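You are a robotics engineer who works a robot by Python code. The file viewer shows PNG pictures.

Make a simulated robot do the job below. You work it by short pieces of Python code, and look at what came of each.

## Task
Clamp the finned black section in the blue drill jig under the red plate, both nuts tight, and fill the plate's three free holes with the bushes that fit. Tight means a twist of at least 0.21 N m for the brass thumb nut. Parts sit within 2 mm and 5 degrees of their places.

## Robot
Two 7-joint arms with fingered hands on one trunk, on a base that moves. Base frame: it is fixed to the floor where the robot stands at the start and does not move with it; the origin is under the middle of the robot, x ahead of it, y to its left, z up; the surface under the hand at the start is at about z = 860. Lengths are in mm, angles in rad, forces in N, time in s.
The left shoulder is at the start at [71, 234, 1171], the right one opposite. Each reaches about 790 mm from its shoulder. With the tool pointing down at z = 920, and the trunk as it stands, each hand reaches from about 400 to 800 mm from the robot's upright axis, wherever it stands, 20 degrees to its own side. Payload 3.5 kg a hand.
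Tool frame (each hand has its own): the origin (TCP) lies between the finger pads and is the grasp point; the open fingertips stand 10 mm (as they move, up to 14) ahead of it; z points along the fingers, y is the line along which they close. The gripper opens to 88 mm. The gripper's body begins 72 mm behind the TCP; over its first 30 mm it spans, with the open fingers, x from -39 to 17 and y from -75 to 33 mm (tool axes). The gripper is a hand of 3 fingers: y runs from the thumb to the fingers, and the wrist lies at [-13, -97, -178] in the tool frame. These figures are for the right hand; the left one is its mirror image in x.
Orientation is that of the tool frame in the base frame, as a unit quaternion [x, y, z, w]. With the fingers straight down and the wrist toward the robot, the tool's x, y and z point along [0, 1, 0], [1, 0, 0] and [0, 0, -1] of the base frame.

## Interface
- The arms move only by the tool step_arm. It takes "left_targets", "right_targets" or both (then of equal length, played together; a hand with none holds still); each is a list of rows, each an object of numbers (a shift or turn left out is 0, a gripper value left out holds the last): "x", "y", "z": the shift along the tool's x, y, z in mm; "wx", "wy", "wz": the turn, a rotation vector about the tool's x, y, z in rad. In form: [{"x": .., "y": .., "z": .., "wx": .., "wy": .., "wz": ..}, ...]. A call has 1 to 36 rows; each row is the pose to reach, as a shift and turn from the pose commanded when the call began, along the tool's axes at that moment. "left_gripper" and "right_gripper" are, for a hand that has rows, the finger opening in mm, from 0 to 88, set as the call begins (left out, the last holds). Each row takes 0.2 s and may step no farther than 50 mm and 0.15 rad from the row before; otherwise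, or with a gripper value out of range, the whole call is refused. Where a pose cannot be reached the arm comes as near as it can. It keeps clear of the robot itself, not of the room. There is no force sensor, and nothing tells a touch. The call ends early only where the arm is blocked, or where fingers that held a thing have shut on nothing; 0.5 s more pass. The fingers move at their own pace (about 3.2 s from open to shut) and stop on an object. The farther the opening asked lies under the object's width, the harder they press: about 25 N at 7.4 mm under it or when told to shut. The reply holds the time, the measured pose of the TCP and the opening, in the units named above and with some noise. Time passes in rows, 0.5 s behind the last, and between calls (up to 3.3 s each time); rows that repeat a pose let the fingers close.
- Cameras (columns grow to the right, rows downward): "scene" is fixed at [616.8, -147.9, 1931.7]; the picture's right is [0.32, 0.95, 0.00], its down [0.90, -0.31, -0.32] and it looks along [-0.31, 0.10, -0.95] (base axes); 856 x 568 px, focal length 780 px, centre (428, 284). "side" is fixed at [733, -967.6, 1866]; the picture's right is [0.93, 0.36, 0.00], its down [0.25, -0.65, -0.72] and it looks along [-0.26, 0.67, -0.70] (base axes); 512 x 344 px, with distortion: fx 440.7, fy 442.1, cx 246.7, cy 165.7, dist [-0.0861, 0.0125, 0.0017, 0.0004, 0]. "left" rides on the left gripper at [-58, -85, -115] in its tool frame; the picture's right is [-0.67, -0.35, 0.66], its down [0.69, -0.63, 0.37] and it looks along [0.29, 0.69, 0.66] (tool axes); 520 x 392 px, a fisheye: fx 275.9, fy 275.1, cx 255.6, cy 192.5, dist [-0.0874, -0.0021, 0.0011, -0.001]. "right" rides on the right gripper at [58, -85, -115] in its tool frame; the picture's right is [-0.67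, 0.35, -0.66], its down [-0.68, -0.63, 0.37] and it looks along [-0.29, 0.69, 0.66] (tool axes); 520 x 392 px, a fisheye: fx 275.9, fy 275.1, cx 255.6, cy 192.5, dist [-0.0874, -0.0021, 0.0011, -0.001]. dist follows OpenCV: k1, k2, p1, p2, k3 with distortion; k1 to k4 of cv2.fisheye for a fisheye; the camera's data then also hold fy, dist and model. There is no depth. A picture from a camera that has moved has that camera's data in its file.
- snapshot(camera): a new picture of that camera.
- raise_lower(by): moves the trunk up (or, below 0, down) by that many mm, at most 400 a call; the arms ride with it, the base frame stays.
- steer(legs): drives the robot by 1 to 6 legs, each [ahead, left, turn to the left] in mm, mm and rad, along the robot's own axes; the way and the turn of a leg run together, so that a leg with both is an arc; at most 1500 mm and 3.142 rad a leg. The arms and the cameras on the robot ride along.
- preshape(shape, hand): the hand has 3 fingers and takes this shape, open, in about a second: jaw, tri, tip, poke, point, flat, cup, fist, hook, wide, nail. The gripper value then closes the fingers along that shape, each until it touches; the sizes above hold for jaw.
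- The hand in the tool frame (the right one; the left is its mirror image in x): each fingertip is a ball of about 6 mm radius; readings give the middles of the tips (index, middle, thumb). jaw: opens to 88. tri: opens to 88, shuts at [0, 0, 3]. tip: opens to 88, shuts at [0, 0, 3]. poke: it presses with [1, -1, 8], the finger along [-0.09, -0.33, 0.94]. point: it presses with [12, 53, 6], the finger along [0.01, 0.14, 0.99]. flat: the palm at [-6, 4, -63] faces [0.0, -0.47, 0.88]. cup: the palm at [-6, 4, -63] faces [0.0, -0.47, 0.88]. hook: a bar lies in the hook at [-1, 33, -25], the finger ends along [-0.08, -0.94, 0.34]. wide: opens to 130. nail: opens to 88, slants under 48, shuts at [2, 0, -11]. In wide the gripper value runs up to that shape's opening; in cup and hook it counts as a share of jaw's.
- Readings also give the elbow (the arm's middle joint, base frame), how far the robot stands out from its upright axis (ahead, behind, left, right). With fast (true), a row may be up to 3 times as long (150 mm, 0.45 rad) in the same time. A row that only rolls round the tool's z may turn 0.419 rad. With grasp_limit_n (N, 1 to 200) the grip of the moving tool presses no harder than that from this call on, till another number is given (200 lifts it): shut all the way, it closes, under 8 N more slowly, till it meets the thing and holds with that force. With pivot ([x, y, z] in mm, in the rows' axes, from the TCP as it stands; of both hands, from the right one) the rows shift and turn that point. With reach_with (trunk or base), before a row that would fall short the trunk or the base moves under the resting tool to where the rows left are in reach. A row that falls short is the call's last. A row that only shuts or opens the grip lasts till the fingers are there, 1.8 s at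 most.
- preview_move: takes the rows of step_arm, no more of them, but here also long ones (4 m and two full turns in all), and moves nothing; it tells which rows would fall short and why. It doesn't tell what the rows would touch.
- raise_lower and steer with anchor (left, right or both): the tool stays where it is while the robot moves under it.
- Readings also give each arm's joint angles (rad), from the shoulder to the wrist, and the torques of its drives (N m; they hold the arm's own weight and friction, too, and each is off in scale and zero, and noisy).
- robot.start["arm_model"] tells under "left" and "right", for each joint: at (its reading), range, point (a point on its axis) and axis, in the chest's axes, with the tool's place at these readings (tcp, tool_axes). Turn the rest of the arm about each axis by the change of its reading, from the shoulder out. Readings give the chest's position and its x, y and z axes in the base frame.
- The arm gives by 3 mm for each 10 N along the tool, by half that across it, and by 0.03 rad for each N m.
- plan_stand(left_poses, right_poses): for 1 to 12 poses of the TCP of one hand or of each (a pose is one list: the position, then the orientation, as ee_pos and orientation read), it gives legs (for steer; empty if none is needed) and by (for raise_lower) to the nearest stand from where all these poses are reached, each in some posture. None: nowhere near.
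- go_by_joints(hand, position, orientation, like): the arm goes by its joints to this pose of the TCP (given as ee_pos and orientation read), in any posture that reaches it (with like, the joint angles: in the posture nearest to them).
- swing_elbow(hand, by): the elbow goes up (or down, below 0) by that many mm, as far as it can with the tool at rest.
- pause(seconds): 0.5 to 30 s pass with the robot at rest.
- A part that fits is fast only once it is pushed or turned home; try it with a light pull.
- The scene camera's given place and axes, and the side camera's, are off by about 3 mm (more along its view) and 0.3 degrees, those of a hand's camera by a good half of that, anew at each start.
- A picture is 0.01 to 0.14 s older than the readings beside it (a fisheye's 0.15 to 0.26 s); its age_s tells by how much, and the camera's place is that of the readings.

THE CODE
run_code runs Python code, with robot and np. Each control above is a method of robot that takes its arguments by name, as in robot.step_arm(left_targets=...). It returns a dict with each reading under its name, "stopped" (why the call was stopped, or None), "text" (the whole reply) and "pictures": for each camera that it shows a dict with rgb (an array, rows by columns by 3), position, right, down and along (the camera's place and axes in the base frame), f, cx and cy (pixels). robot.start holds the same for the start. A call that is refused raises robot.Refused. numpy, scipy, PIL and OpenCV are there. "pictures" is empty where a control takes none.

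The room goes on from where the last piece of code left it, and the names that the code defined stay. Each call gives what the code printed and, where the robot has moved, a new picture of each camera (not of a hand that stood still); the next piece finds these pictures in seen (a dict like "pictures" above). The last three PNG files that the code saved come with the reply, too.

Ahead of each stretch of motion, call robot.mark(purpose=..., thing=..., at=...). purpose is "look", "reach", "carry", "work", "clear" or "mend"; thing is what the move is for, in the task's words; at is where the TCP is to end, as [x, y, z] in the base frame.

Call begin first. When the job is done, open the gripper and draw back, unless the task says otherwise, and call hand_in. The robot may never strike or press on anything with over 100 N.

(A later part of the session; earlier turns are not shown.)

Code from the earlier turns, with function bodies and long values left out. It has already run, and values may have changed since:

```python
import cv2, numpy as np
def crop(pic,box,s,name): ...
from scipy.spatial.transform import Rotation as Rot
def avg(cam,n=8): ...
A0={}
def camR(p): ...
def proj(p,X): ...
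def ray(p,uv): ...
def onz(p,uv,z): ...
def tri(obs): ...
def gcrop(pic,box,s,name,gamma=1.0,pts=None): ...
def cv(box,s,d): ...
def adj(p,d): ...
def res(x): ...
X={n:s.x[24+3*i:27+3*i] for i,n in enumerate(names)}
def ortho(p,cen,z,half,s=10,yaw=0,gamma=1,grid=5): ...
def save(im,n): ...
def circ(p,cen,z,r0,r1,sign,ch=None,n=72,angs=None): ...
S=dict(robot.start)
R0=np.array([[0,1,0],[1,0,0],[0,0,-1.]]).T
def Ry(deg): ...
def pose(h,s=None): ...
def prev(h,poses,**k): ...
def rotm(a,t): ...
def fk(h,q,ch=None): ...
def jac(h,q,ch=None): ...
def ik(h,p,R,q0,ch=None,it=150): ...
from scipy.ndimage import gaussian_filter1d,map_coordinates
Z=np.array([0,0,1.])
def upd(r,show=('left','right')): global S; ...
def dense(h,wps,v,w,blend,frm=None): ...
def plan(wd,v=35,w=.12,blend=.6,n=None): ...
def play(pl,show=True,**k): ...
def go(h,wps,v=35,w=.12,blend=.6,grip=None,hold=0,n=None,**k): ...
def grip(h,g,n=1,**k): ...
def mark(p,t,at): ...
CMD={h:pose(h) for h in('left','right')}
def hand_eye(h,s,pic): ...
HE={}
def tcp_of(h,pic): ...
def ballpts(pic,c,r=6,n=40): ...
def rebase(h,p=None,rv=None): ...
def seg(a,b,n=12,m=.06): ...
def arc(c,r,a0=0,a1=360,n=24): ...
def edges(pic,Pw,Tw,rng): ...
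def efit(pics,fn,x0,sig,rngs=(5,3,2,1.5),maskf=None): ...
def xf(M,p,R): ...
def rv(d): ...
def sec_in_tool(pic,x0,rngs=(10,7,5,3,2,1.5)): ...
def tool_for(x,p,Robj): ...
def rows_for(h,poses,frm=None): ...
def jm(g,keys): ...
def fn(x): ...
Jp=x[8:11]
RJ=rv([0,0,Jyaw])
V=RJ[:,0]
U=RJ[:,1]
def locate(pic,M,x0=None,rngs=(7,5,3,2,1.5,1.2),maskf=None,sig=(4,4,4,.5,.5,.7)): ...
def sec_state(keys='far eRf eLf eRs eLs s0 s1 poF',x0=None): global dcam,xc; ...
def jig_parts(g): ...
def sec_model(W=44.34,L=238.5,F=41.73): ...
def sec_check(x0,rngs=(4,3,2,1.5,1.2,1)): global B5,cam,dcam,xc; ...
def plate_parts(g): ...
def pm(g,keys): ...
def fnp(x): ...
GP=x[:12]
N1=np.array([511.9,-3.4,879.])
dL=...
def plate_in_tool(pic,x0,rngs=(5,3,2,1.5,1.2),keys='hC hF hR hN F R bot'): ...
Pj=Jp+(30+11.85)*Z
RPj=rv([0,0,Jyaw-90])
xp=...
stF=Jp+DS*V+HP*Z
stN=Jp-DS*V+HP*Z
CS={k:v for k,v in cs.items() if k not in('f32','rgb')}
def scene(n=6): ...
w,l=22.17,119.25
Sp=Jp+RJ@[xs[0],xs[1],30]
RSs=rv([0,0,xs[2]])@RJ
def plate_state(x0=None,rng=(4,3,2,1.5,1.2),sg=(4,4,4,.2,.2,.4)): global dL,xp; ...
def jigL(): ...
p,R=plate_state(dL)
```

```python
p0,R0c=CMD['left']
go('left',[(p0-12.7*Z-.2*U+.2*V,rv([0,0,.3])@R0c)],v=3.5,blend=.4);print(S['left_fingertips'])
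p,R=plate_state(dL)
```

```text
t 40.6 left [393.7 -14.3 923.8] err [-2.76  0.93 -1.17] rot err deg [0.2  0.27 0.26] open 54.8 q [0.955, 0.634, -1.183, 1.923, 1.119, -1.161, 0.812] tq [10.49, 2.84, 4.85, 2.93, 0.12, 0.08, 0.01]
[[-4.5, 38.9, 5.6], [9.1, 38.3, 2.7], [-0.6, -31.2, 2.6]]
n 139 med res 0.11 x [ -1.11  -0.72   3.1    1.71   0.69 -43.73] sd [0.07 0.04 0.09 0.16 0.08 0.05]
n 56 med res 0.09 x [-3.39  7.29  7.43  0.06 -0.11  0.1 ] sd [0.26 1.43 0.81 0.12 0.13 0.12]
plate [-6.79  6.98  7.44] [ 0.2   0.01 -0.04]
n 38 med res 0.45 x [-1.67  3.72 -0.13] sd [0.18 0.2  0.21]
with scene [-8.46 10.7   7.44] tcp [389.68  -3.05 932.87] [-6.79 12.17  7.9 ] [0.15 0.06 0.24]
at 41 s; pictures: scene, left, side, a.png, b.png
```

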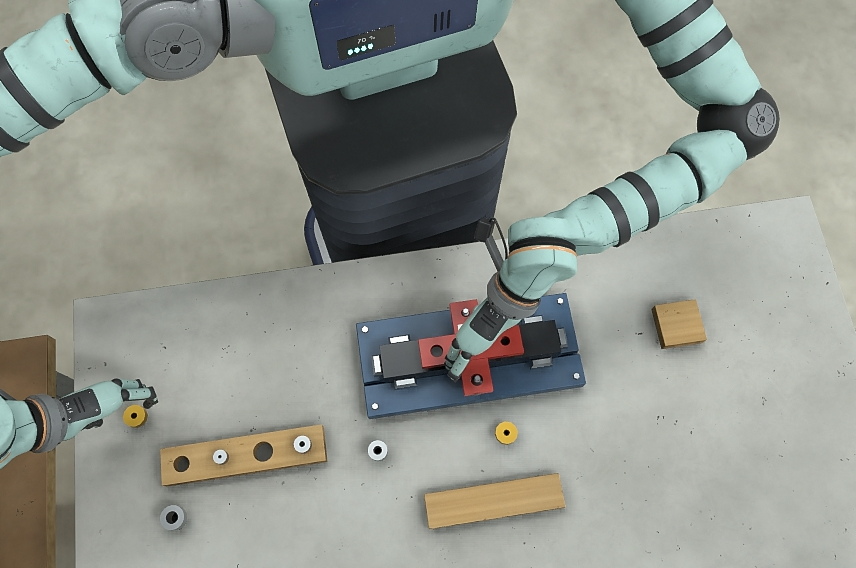

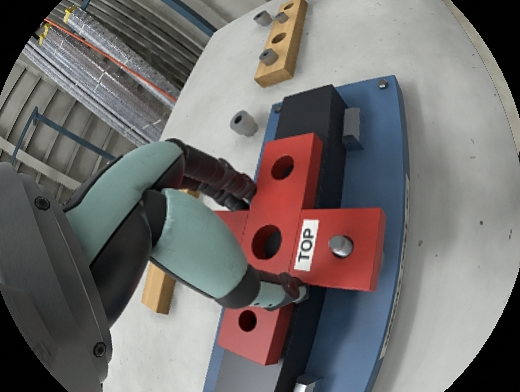

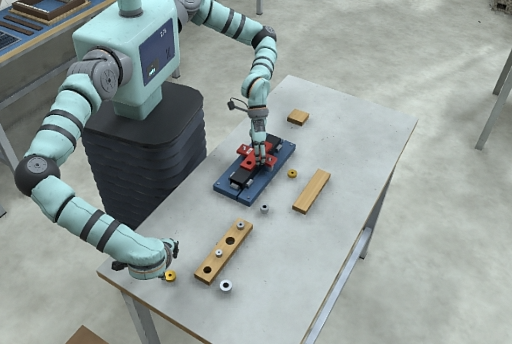

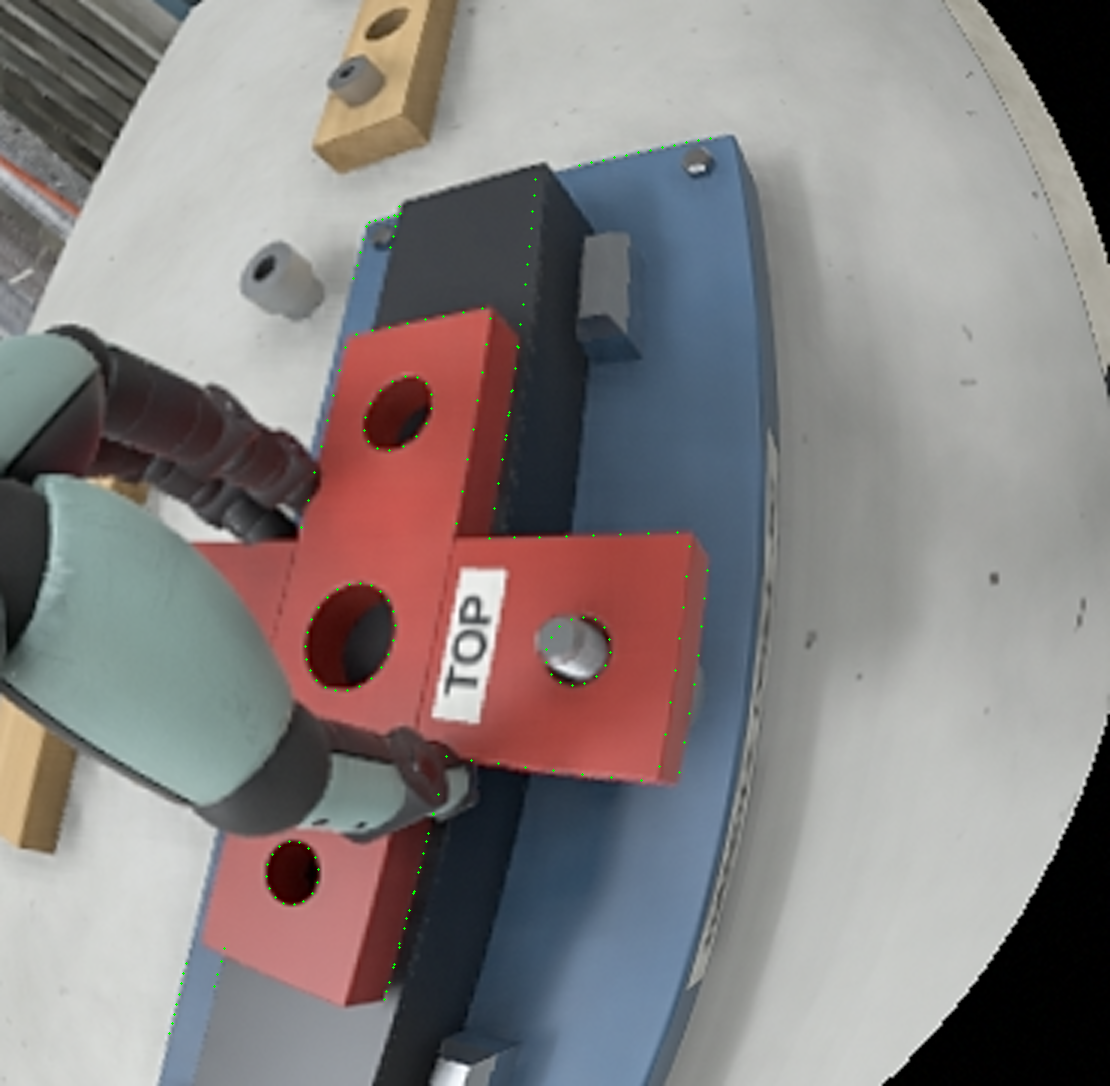

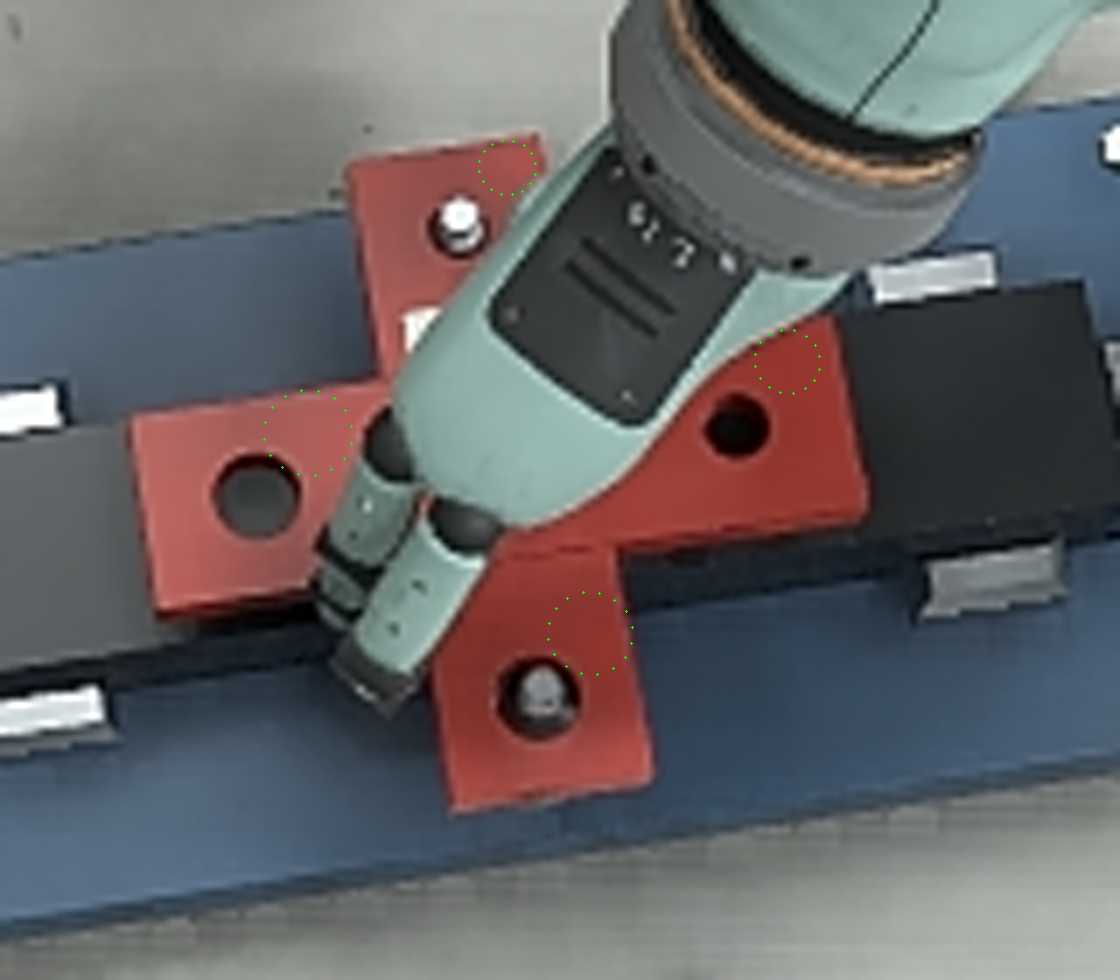

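```python
p0,R0c=CMD['left']
mark('clear','red plate',p0+35*Z)
grip('left',76,1)
Pj=Jp+(30+11.85)*Z
L5=avg('left',4)[0];M=xf(pm(GP,'hC hF hN F R'),Pj,RPj)
camL,dL=locate(L5,M,[2,-1,1,0,0,0],(4,3,2,1.5,1.2),sig=(4,4,4,.3,.3,.3))
p,R=tcp_of('left',camL);print(p-p0,np.degrees(Rot.from_matrix(R@R0c.T).as_rotvec()))
gcrop(L5,(150,30,520,392),3,'a.png',.8,proj(camL,M[:,:3]))
mark('reach','brass thumb nut',N1-2*Z)
go('left',[(p0+15*Z,R0c,12),(p0+45*Z,R0c),(N1+85*Z,Ry(-58)),(N1+35*Z,Ry(-58),18)],v=28,blend=.7)
L6=avg('left',4)[0];R6=avg('right',4)[0]
gcrop(R6,(165,225,235,290),14,'b.png',.8)
gcrop(L6,(270,220,340,290),14,'c.png',.8)
```

```text
t 42.1 left [394.5 -14.4 924.8] err [-1.96  0.83 -0.17] rot err deg [0.2  0.27 0.26] open 77.0 q [0.953, 0.632, -1.185, 1.922, 1.115, -1.161, 0.812] tq [11.54, 1.93, 5.22, 2.96, -0.01, 0.27, -0.01]
[[-5.2, 48.8, 1.8], [9.0, 45.5, 3.0], [0.1, -45.5, 2.0]]
n 104 med res 0.1 x [ 2.33 -1.49  1.1  -0.22 -0.06  0.43] sd [0.29 0.22 0.28 0.08 0.14 0.06]
[-0.48 -0.21 -0.45] [-0.1   0.05  0.62]
t 44.9 left [510.   -0.9 912.7] err [-1.9  2.5 -1.3] rot err deg [ 0.17 -0.19  0.3 ] open 75.0 q [1.052, 0.539, -1.133, 1.442, 1.358, -0.983, 0.318] tq [13.58, 2.19, 5.47, 2.57, 0.07, 0.33, 0.02]
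at 45 s; pictures: scene, left, side, a.png, b.png, c.png
```

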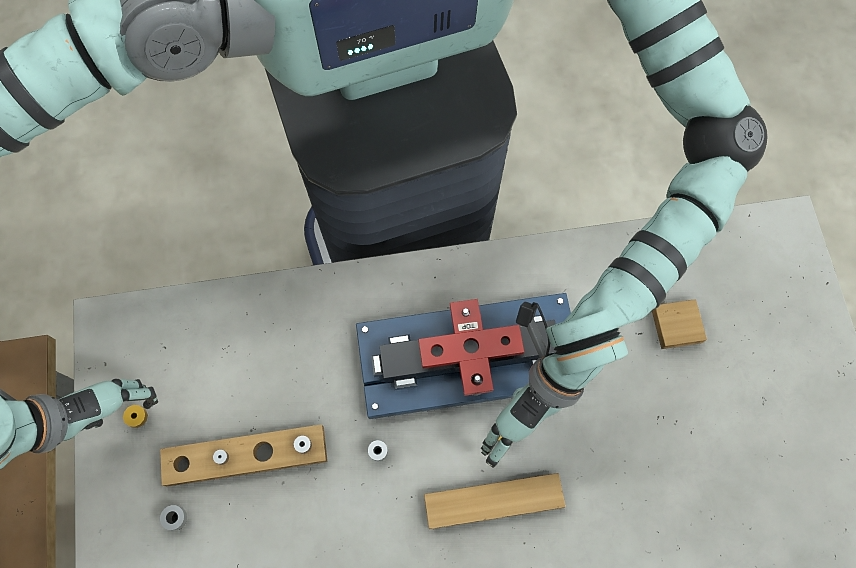

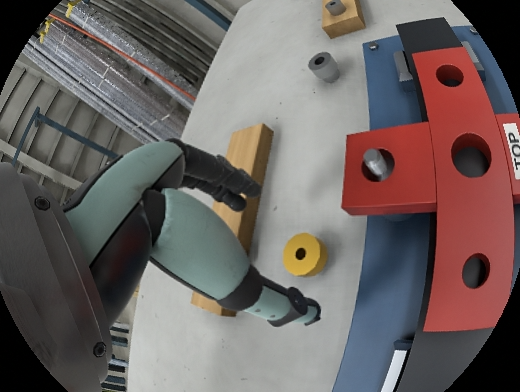

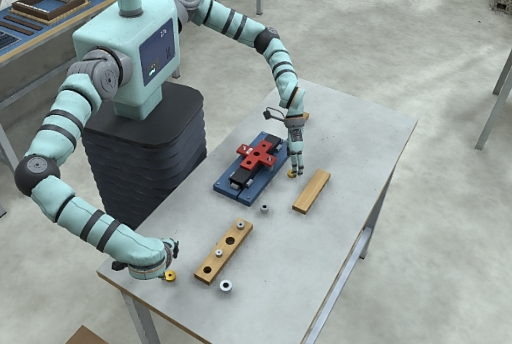

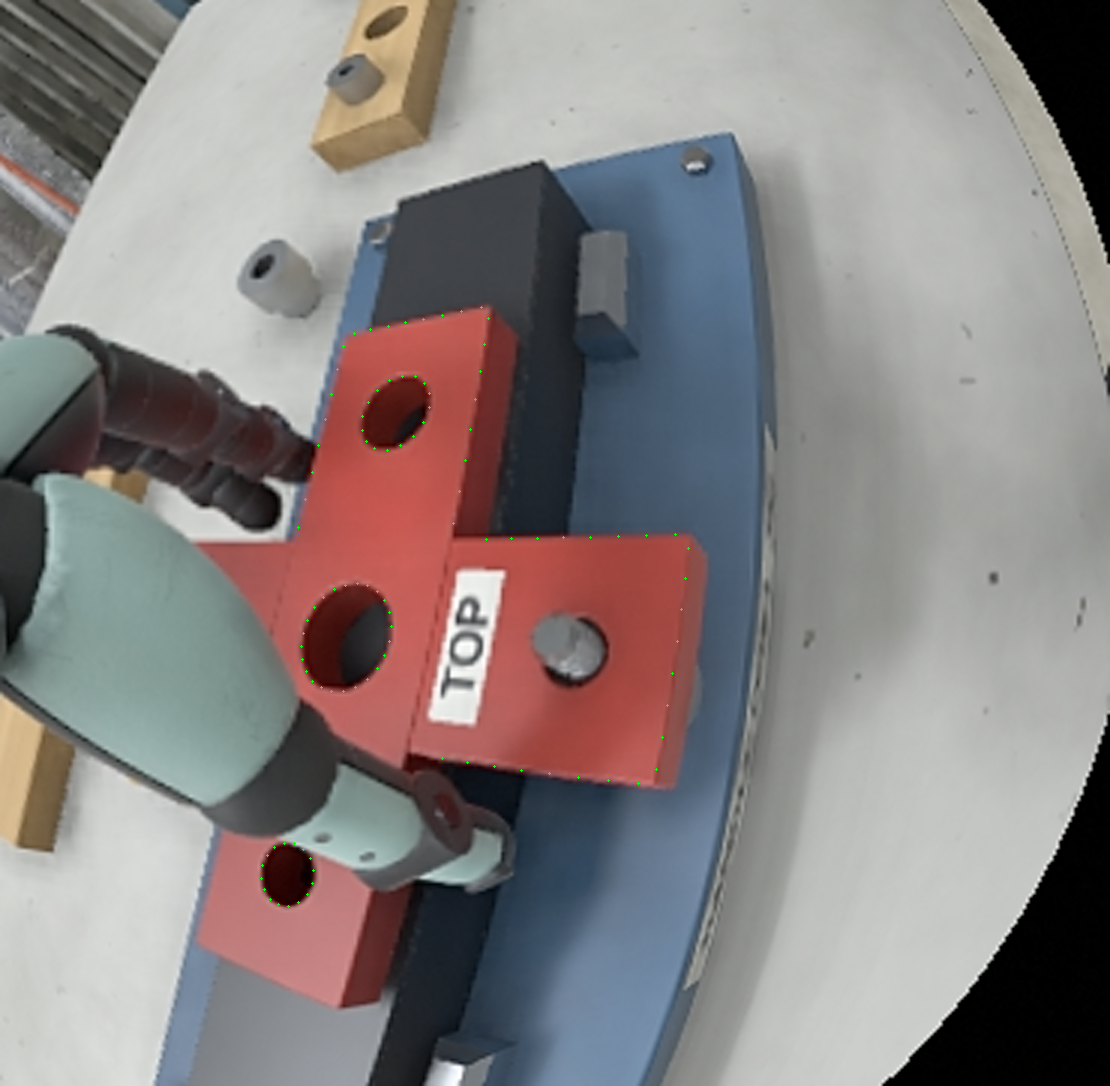

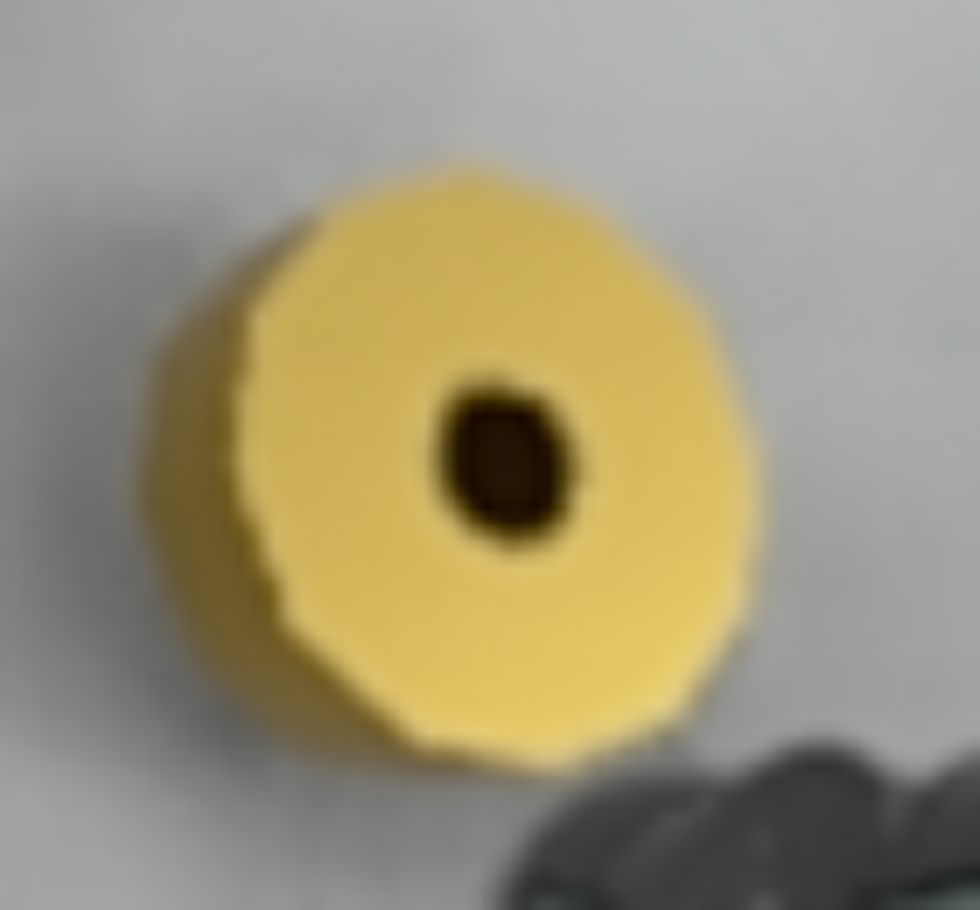

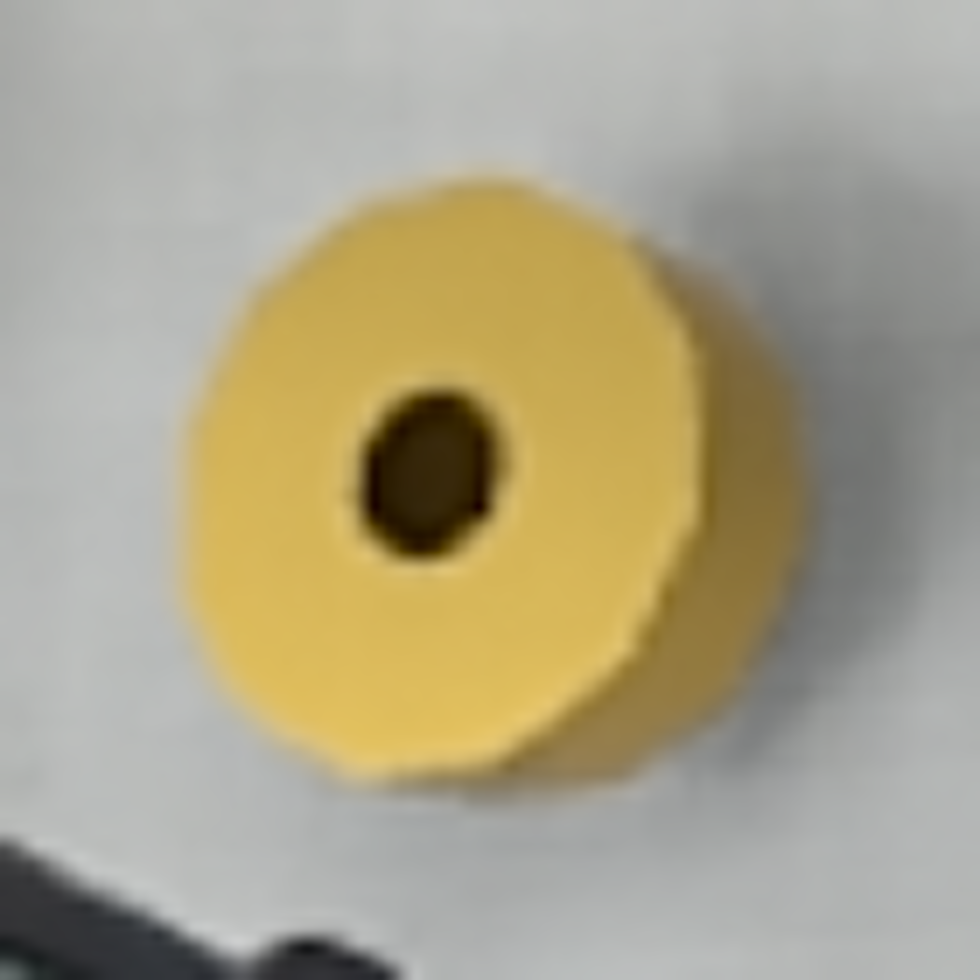

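```python
s_=scene(8)
y=efit(None,lambda y:[(s_,xf(pm(GP,'hC hN hF'),Pj+RJ@[y[0],y[1],0],rv([0,0,y[2]])@RPj))],[0,0,0],[3,3,1],(2.5,2,1.5,1.2))
Pj=Pj+RJ@[y[0],y[1],0];RPj=rv([0,0,y[2]])@RPj
def plate_top():
    w,lb,le,db,de,t,rC,rN,rF,rR,rL,we=GP
    c=[(we,w),(lb,w),(lb,-w),(we,-w),(we,-le),(-we,-le),(-we,-w),(-lb,-w),(-lb,w),(-we,w),(-we,le),(we,le),(we,w)]
    return np.vstack([seg((*a,0),(*b,0),10) for a,b in zip(c[:-1],c[1:])]+[pm(GP,'hC hN hF')])
PT=xf(plate_top(),Pj,RPj)
def redmask(pic,d=2):
    a=pic['f32'];m=((a[...,0]>1.7*a[...,1])&(a[...,0]>1.7*a[...,2])&(a[...,0]>70)).astype(np.uint8)
    m=cv2.dilate(m,np.ones((2*d+1,2*d+1),np.uint8))
    return lambda uv:m[np.clip(uv[:,1].astype(int),0,m.shape[0]-1),np.clip(uv[:,0].astype(int),0,m.shape[1]-1)]>0
camL,dL=locate(L6,PT,[2,-1,1,0,0,0],(4,3,2,1.5,1.2),maskf=redmask(L6),sig=(4,4,4,.3,.3,.3))
pL,RL=tcp_of('left',camL);print(pL-CMD['left'][0],np.degrees(Rot.from_matrix(RL@CMD['left'][1].T).as_rotvec()))
def nut_model(camdir,R=15.05,t=11,rh=4.05,hole=True):
    vs=[(R*np.cos(a),R*np.sin(a)) for a in np.radians(np.arange(0,361,30))]
    Ms=[seg((*a,0),(*b,0),4,.2) for a,b in zip(vs[:-1],vs[1:])]
    if hole: Ms.append(arc((0,0,0),rh,n=12))
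    if camdir is not None:
        for k in range(12):
            if np.cos(np.radians(k*30+15-camdir))>.45: Ms.append(seg((*vs[k],-t),(*vs[k+1],-t),4,.2))
    return np.vstack(Ms)
def az(c,p): d=c['position']-p;return np.degrees(np.arctan2(d[1],d[0]))
def nut_phase(c,p):
    th=np.radians(np.arange(0,360,2.));rr=np.arange(13,17,.05)
    W=np.stack([p[0]+np.outer(np.cos(th),rr),p[1]+np.outer(np.sin(th),rr),np.full((len(th),len(rr)),p[2])],-1)
    uv=proj(c,W.reshape(-1,3))-.5
    g=sum(gaussian_filter1d(map_coordinates(c['f32'][...,k],[uv[:,1],uv[:,0]],order=1).reshape(len(th),-1),7,axis=1,order=1)**2 for k in range(3))
    r=rr[g.argmax(1)];r=np.clip(r-gaussian_filter1d(r,8,mode='wrap'),-.4,.4);z=(r*np.exp(1j*12*th)).mean()
    return np.degrees(np.angle(z))/12,abs(z)*2
cs0={**CS,'f32':A0['scene']['f32']}
for nm in('nut1','nut2'): print(nm,circ(cs0,X[nm],879,1,9,1))
def fit_nut(c,uv,z):
    p=onz(c,uv,z)[0];cc=circ(c,p,z,1.5,8,1);p[:2]=cc[0];ph,amp=nut_phase(c,p);print(cc,ph,amp);a=az(c,p)-ph
    f=lambda x:[(c,xf(nut_model(a,x[3],x[4],x[5]),np.array([x[0],x[1],z]),rv([0,0,x[2]])))]
    x=efit(None,f,[p[0],p[1],ph,15.05,11,4.05],[2,2,5,1,3,1],(2,1.5,1.2));return x,proj(c,f(x)[0][1][:,:3])
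xn1,pts=fit_nut(camL,(300.7,254),879)
gcrop(L6,(260,0,520,392),3,'a.png',.8,np.vstack([pts,proj(camL,PT[:,:3])]))
xn2,pts=fit_nut(R6,(201.2,258),879);print(tcp_of('right',R6)[0])
gcrop(L6,(350,135,410,195),14,'b.png',.8,proj(camL,np.vstack([arc(stF+20*Z,3.2)[:,:3],arc(stF+19*Z,4)[:,:3]])))
```

```text
n 56 med res 0.01 x [ 0.13  0.21 -0.33] sd [0.08 0.08 0.14]
n 149 med res 0.11 x [ 1.95 -1.1   2.79 -0.23  0.27  0.05] sd [0.18 0.14 0.13 0.08 0.09 0.04]
[-1.08  0.36  0.6 ] [-0.04  0.14  0.3 ]
nut1 (array([512.13,  -3.87]), np.float64(7.84), 0.17)
nut2 (array([ 327.75, -470.93]), np.float64(8.08), 0.11)
(array([511.59,  -3.88]), np.float64(8.17), 0.14) 14.80795293747722 0.13023049313500557
n 76 med res 0.1 x [511.54  -3.83  16.13  14.91  11.05   4.06] sd [0.05 0.04 1.04 0.04 0.19 0.07]
(array([ 327.63, -474.74]), np.float64(7.89), 0.1) -10.431472911785681 0.17011826456786563
n 80 med res 0.02 x [ 327.71 -474.81  -10.2    15.1    10.63    3.89] sd [0.04 0.05 0.97 0.04 0.19 0.07]
[ 328.19 -472.87  922.26]
at 45 s; pictures: a.png, b.png
```

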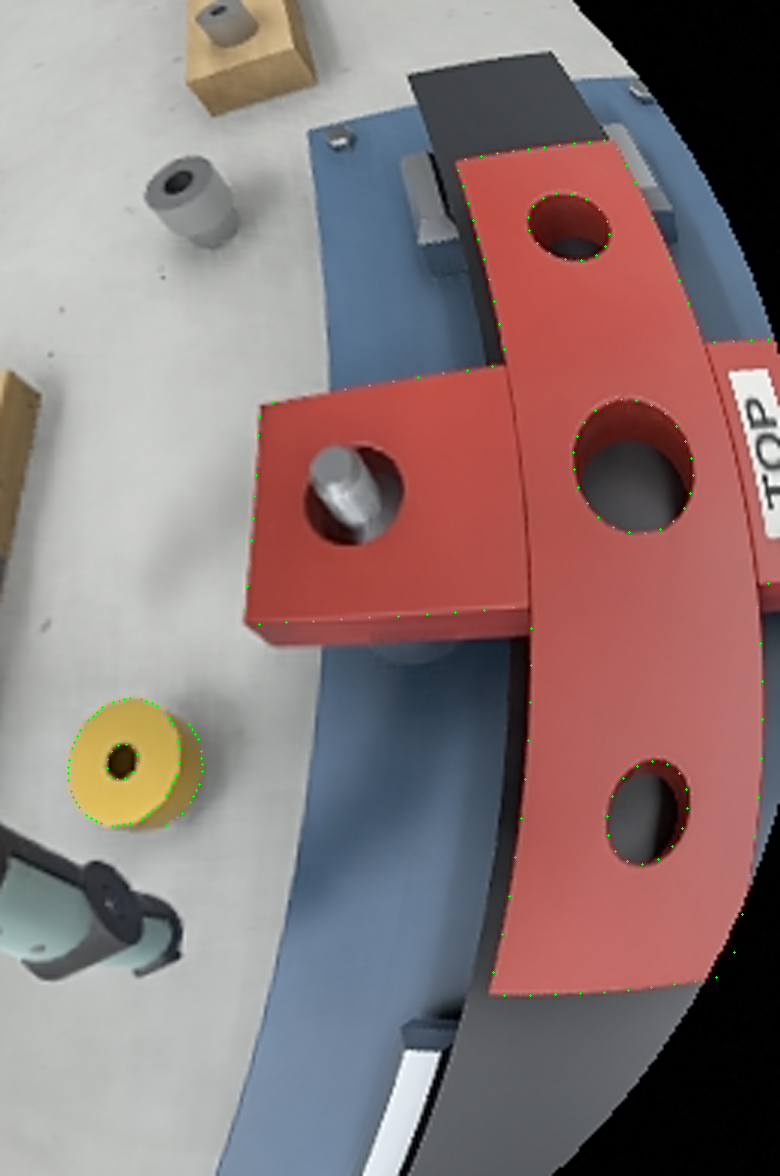

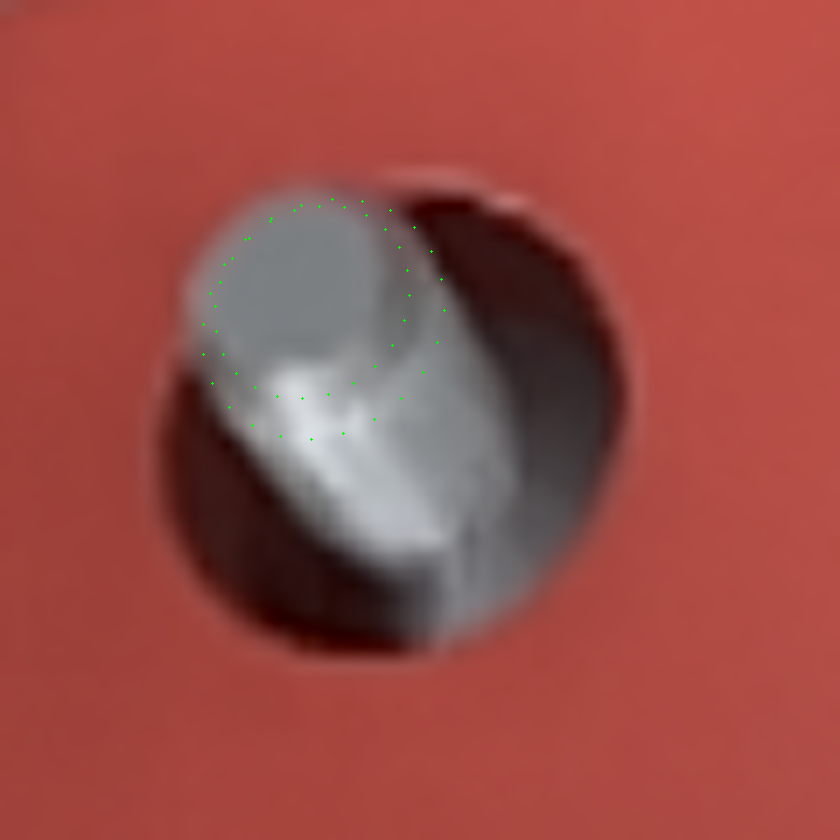

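```python
ZN=878.2
xn1,pts=fit_nut(camL,(300.7,254),ZN);N1=np.array([xn1[0],xn1[1],ZN])
CMD['left']=(pL,rv([0,0,.3])@CMD['left'][1])
Rg=Ry(-59);G1=N1-Rg@np.array([.5,0,0])-2.3*Z
mark('reach','brass thumb nut',G1)
go('left',[(G1,Rg)],v=9,blend=.5,grip=42);print(S['left_fingertips'])
def loc_plate(h,x0,n=3,rngs=(4,3,2,1.5,1.2)):
    pic=avg(h,n)[0]
    c,d=locate(pic,PT,x0,rngs,maskf=redmask(pic),sig=(4,4,4,.3,.3,.3))
    p,R=tcp_of(h,c);print('tcp',p,'vs cmd',p-CMD[h][0],np.degrees(Rot.from_matrix(R@CMD[h][1].T).as_rotvec()))
    return c,d,p,R
camL,dL,pL,RL=loc_plate('left',dL)
xn,pts=fit_nut(camL,proj(camL,N1)[0],ZN);print(RL.T@(np.array([xn[0],xn[1],ZN])-pL))
gcrop(camL,(200,170,340,320),7,'a.png',.8,np.vstack([pts]+[ballpts(camL,pL+RL@np.array(t)) for t in S['left_fingertips']]))
```

```text
(array([512.1 ,  -4.11]), np.float64(8.22), 0.14) 14.891557474766225 0.1257127248332221
n 76 med res 0.09 x [512.04  -4.05  16.13  14.99  11.11   4.08] sd [0.05 0.04 1.03 0.04 0.19 0.07]
t 47.4 left [509.6  -3.  874.4] err [-2.01  1.3  -1.5 ] rot err deg [ 0.22  0.06 -0.26] open 42.2 q [1.007, 0.483, -1.15, 1.333, 1.354, -0.908, 0.185] tq [13.4, 2.82, 5.06, 2.79, 0.09, 0.32, 0.01]
[[-4.5, 27.1, 3.4], [9.2, 26.4, 3.6], [-0.9, -27.5, 3.5]]
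n 120 med res 0.11 x [ 1.64 -1.03  2.87 -0.1   0.09  0.23] sd [0.09 0.09 0.09 0.07 0.06 0.03]
tcp [510.68  -4.15 878.05] vs cmd [-0.93  0.15  2.15] [ 0.13  0.26 -0.19]
(array([512.55,  -4.24]), np.float64(8.33), 0.07) 11.24428742400577 0.09286035463638537
n 76 med res 0.09 x [512.63  -4.17  14.75  15.13  11.04   4.14] sd [0.05 0.05 1.09 0.04 0.13 0.06]
[ 1.67  1.01 -0.15]
at 47 s; pictures: scene, left, side, a.png
```

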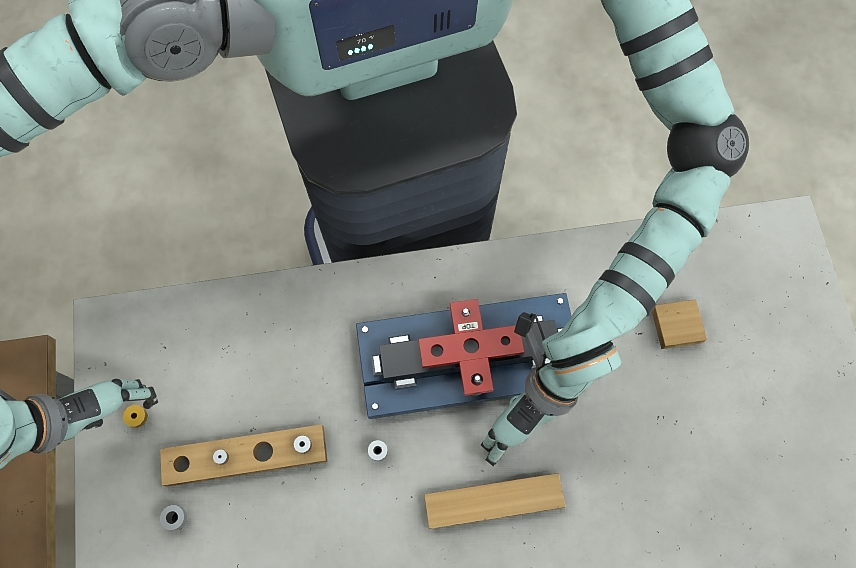

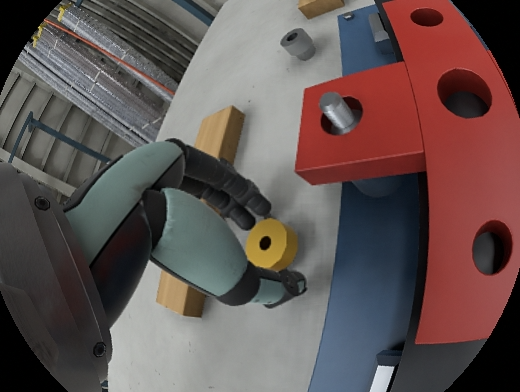

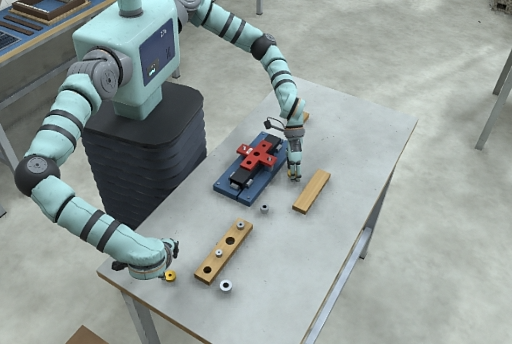

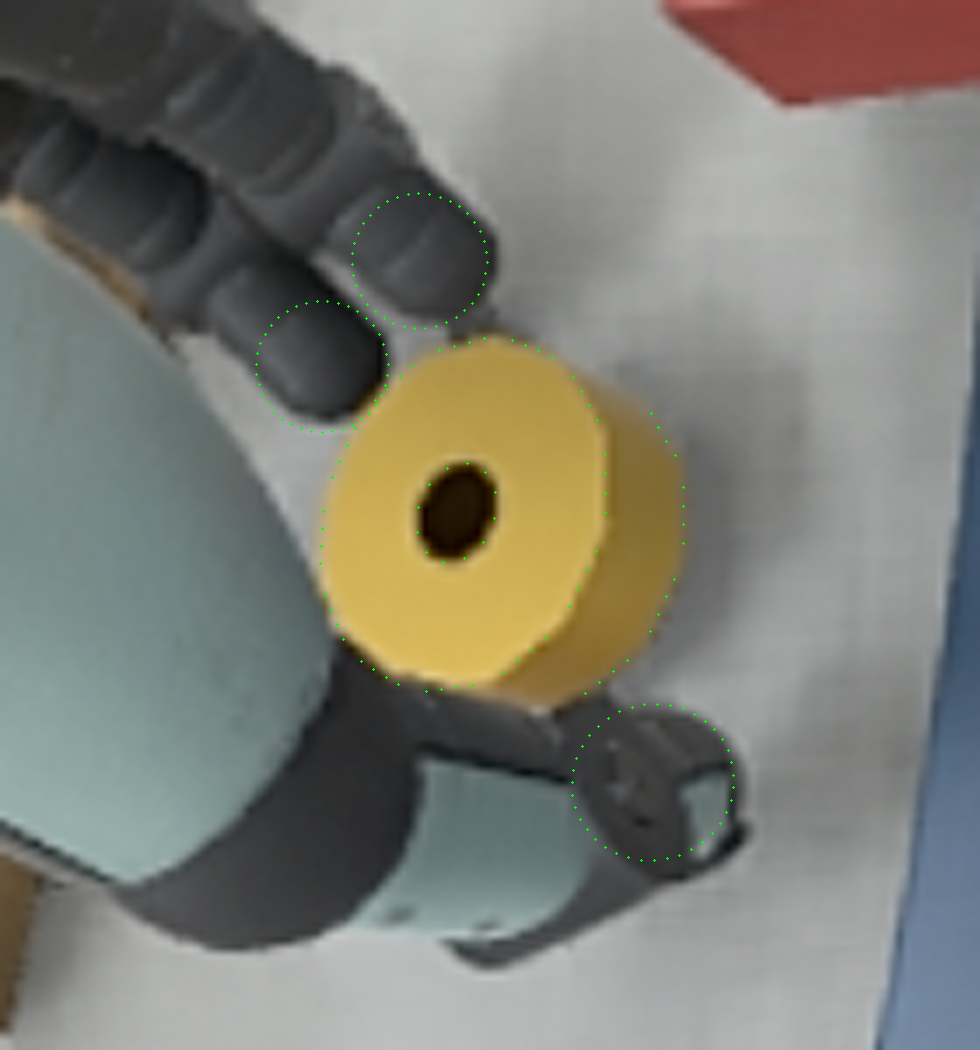

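```python
p0,R0c=CMD['left'];CMD['left']=(pL,R0c)
play({'left':[(pL+R0c@np.array([.6,.2,1.1]),R0c)]*7},left_gripper=0);print(S['left_fingertips'])
def yellowmask(pic,d=2):
    a=pic['f32'];m=((a[...,0]>1.6*a[...,2])&(a[...,1]>1.35*a[...,2])&(a[...,0]<1.6*a[...,1])&(a[...,0]>45)).astype(np.uint8)
    m=cv2.dilate(m,np.ones((2*d+1,2*d+1),np.uint8))
    return lambda uv:m[np.clip(uv[:,1].astype(int),0,m.shape[0]-1),np.clip(uv[:,0].astype(int),0,m.shape[1]-1)]>0
def nut_in_tool(h,pic,x0,rngs=(4,3,2,1.5,1.2),sig=(5,5,5,5,5,10)):
    p,R=tcp_of(h,pic);Rb=R@R0.T;a=np.degrees(np.arctan2(HE[h][0][0],HE[h][0][1]))-x0[5]
    Mn=nut_model(a,15,11,4.08 if h=='left' else 3.95)
    f=lambda x:[(pic,xf(Mn,p+Rb@x[:3],Rb@rv([x[3],x[4],0])@rv([0,0,x[5]])))]
    x=efit(None,f,x0,sig,rngs,maskf=yellowmask(pic,3));return x,proj(pic,f(x)[0][1][:,:3])
L7=avg('left',4)[0]
xn,pts=nut_in_tool('left',L7,[0,.5,2.3,0,0,15])
p,R=tcp_of('left',L7)
gcrop(L7,(200,170,340,320),7,'a.png',.8,np.vstack([pts]+[ballpts(L7,p+R@np.array(t)) for t in S['left_fingertips']]))
```

```text
t 49.1 left [510.3  -2.7 872.7] err [-1.    1.32 -4.25] rot err deg [ 0.36 -0.02 -0.26] open 17.6 q [1.007, 0.48, -1.15, 1.328, 1.353, -0.906, 0.182] tq [14.22, 2.15, 5.3, 2.7, 0.13, 0.39, -0.01]
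[[-10.8, 13.1, 3.1], [9.3, 14.8, 3.6], [2.9, -17.7, 1.7]]
n 64 med res 0.09 x [-1.97 -1.5   5.98 -1.08  2.04 20.2 ] sd [0.31 0.19 0.41 0.43 0.42 1.24]
at 49 s; pictures: scene, left, side, a.png
```

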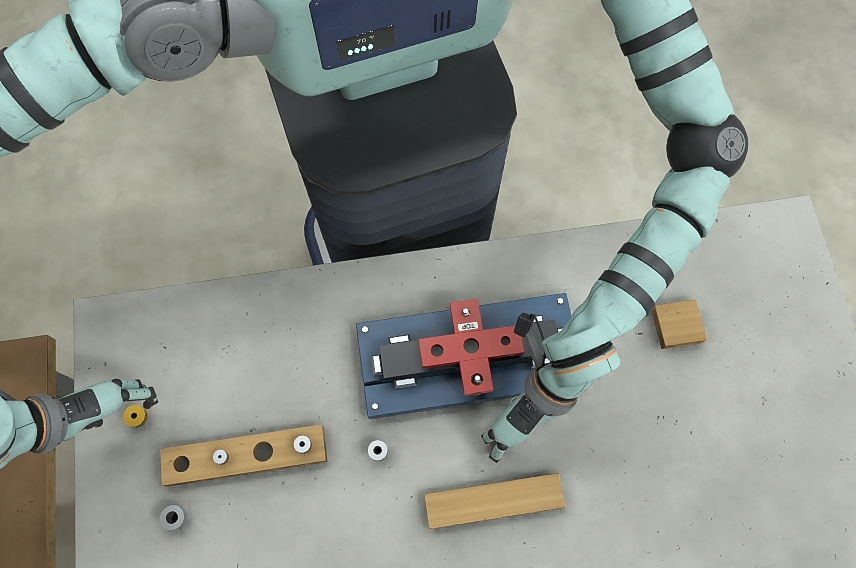

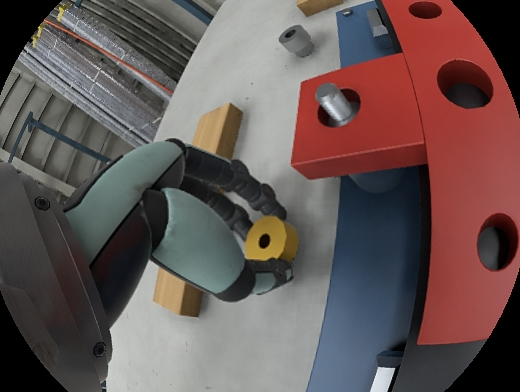

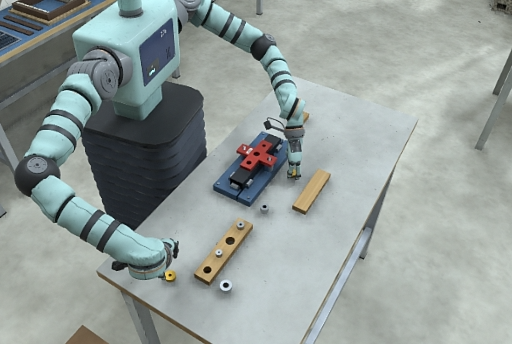

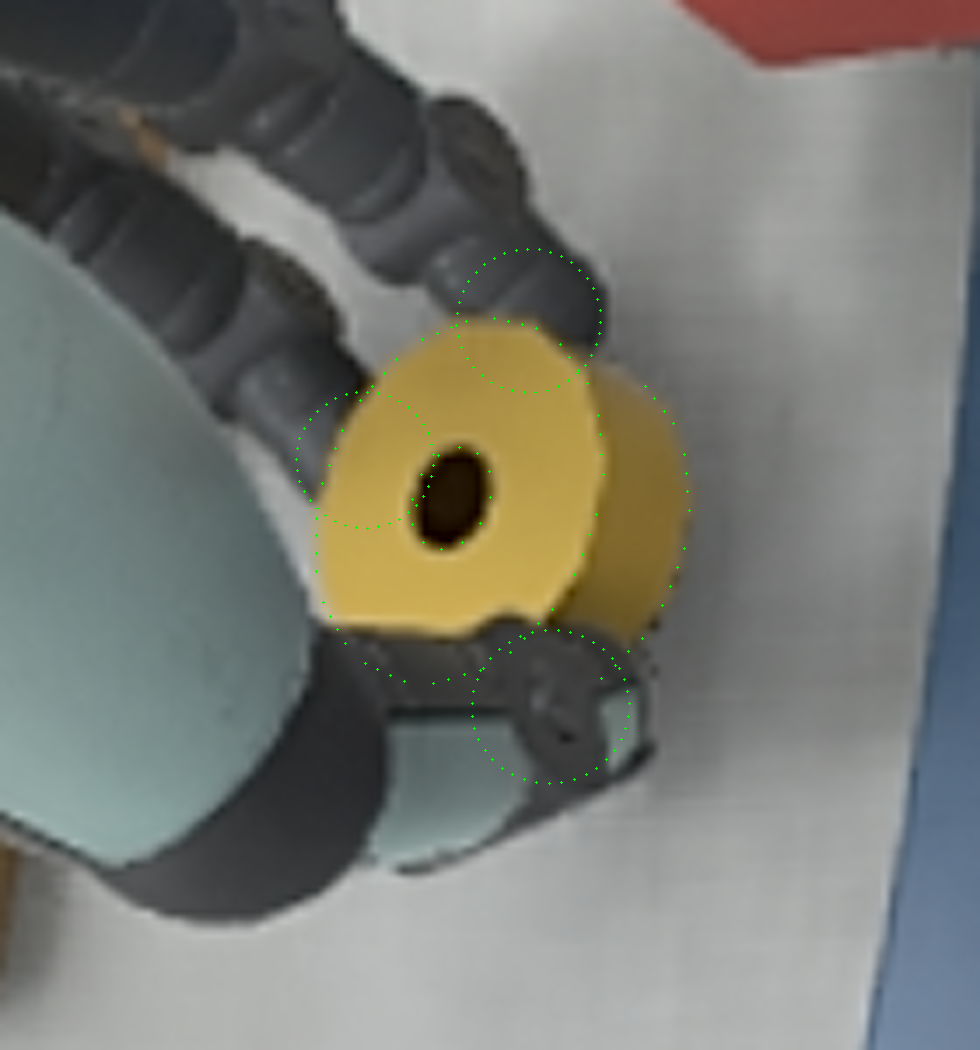

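```python
def nut_in_tool(h,pic,x0,rngs=(4,3,2,1.5,1.2),sig=(5,5,5,5,5,10),occ=(90,218),hole=True):
    p,R=tcp_of(h,pic);Rb=R@R0.T;a=np.degrees(np.arctan2(HE[h][0][0],HE[h][0][1]))-x0[5]
    Mn=nut_model(a,15,11,4.08 if h=='left' else 3.95,hole)
    azs=(np.degrees(np.arctan2(Mn[:,1],Mn[:,0]))+x0[5])*(1 if h=='left' else -1)%360
    Mn=Mn[~((azs>occ[0])&(azs<occ[1])&(np.hypot(Mn[:,0],Mn[:,1])>8))]
    f=lambda x:[(pic,xf(Mn,p+Rb@x[:3],Rb@rv([x[3],x[4],0])@rv([0,0,x[5]])))]
    x=efit(None,f,x0,sig,rngs,maskf=yellowmask(pic,3));return x,proj(pic,f(x)[0][1][:,:3])
xn,pts=nut_in_tool('left',camL,[0,.5,2.3,0,0,15])
xn,pts=nut_in_tool('left',L7,[0,.5,2.3,0,0,15])
ZST=stF[2]+21.5;HN=18
q=S['left_joint angles']
for yv in(20,0,-30,-60,-90,-120,-150,-170):
    q,e,m,el=ik('left',[*stF[:2],950],Ry(yv),q);print(yv,q,round(e,1),round(m,2),el)
Y0=0
pe=np.array([*stF[:2],ZST+HN+10-2.3])
p0,R0c=CMD['left']
pl=plan({'left':[(p0+15*Z,R0c,10),(p0+95*Z,Ry(-50)),(pe+12*Z,Ry(Y0)),(pe,Ry(Y0),10)]},v=28,w=.13,blend=.7)
t=prev('left',pl['left']+[(pe-15*Z,Ry(Y0-a)) for a in(0,40,80,120,160)])['text'];print(len(pl['left']),t)
if 'every row' in t:
    mark('carry','brass thumb nut',pe-10*Z)
    play(pl);print(S['left_fingertips'])
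    camL,dL,pL,RL=loc_plate('left',dL,rngs=(6,4,3,2,1.5,1.2))
    xn,pts=nut_in_tool('left',camL,xn)
    gcrop(camL,(200,150,440,370),5,'a.png',.8,np.vstack([pts,proj(camL,PT[:,:3])]))
    gcrop(avg('side',6)[0],(235,125,295,180),16,'b.png',.8)
    gcrop(avg('right',6)[0],(350,80,420,145),14,'c.png',.7)
```

```text
n 52 med res 0.08 x [ 0.65  1.39  0.69  0.55 -0.64 15.2 ] sd [0.33 0.19 0.44 0.43 0.6  1.24]
n 52 med res 0.12 x [-1.34 -1.14  5.16 -1.57  1.35 14.66] sd [0.36 0.21 0.47 0.52 0.56 1.49]
20 [ 0.56 -0.16 -0.63  1.67  0.46 -2.34  1.87] 0.0 0.24 [ 183.14  156.44 1000.04]
0 [ 0.74  0.17 -0.85  1.79  0.83 -2.15  1.81] 0.0 0.57 [ 240.49  239.22 1028.35]
-30 [ 0.94  0.48 -1.06  1.85  1.   -1.57  1.35] 0.0 0.66 [ 285.39  311.49 1094.76]
-60 [ 1.01  0.57 -1.08  1.76  1.28 -1.19  0.59] 0.0 0.75 [ 293.39  333.14 1120.66]
-90 [ 0.98  0.49 -0.94  1.55  1.74 -1.33 -0.18] 0.0 0.89 [ 293.74  312.68 1108.75]
-120 [ 1.    0.3  -0.78  1.26  2.04 -1.81 -0.63] 0.0 0.7 [ 299.35  259.2  1100.47]
-150 [ 1.17  0.18 -0.87  0.93  2.34 -2.15 -0.99] 0.0 0.53 [ 317.79  208.07 1135.82]
-170 [ 1.29  0.08 -0.98  0.71  2.5  -2.36 -1.22] 0.0 0.36 [ 321.5   168.11 1161.28]
16 every row is in reach
left fingertips at the last pose, as now bent (base frame): [[423.0, -15.0, 942.0], [428.0, -35.0, 942.0], [457.0, -17.0, 943.0]]
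t 52.8 left [439.4 -22.  960.9] err [-0.55  0.66 -2.76] rot err deg [ 0.16  0.   -0.08] open 16.2 q [1.084, 0.394, -1.187, 1.834, 1.133, -2.025, 2.161] tq [12.79, 0.67, 5.61, 2.45, -0.3, -0.15, 0.01]
[[-3.2, 18.1, 3.8], [9.4, 6.9, -1.0], [-11.3, -14.6, 1.5]]
n 142 med res 0.1 x [ 2.    1.97  0.03 -0.03  0.34 -0.44] sd [0.5  0.29 0.22 0.11 0.18 0.05]
tcp [440.64 -19.51 959.6 ] vs cmd [ 0.69  3.16 -4.06] [ 0.16  0.26 -0.46]
n 36 med res 0.21 x [  0.36  -1.73   4.86 -13.3    7.42  19.15] sd [0.94 0.5  1.12 0.66 0.65 2.4 ]
at 53 s; pictures: scene, left, side, a.png, b.png, c.png
```

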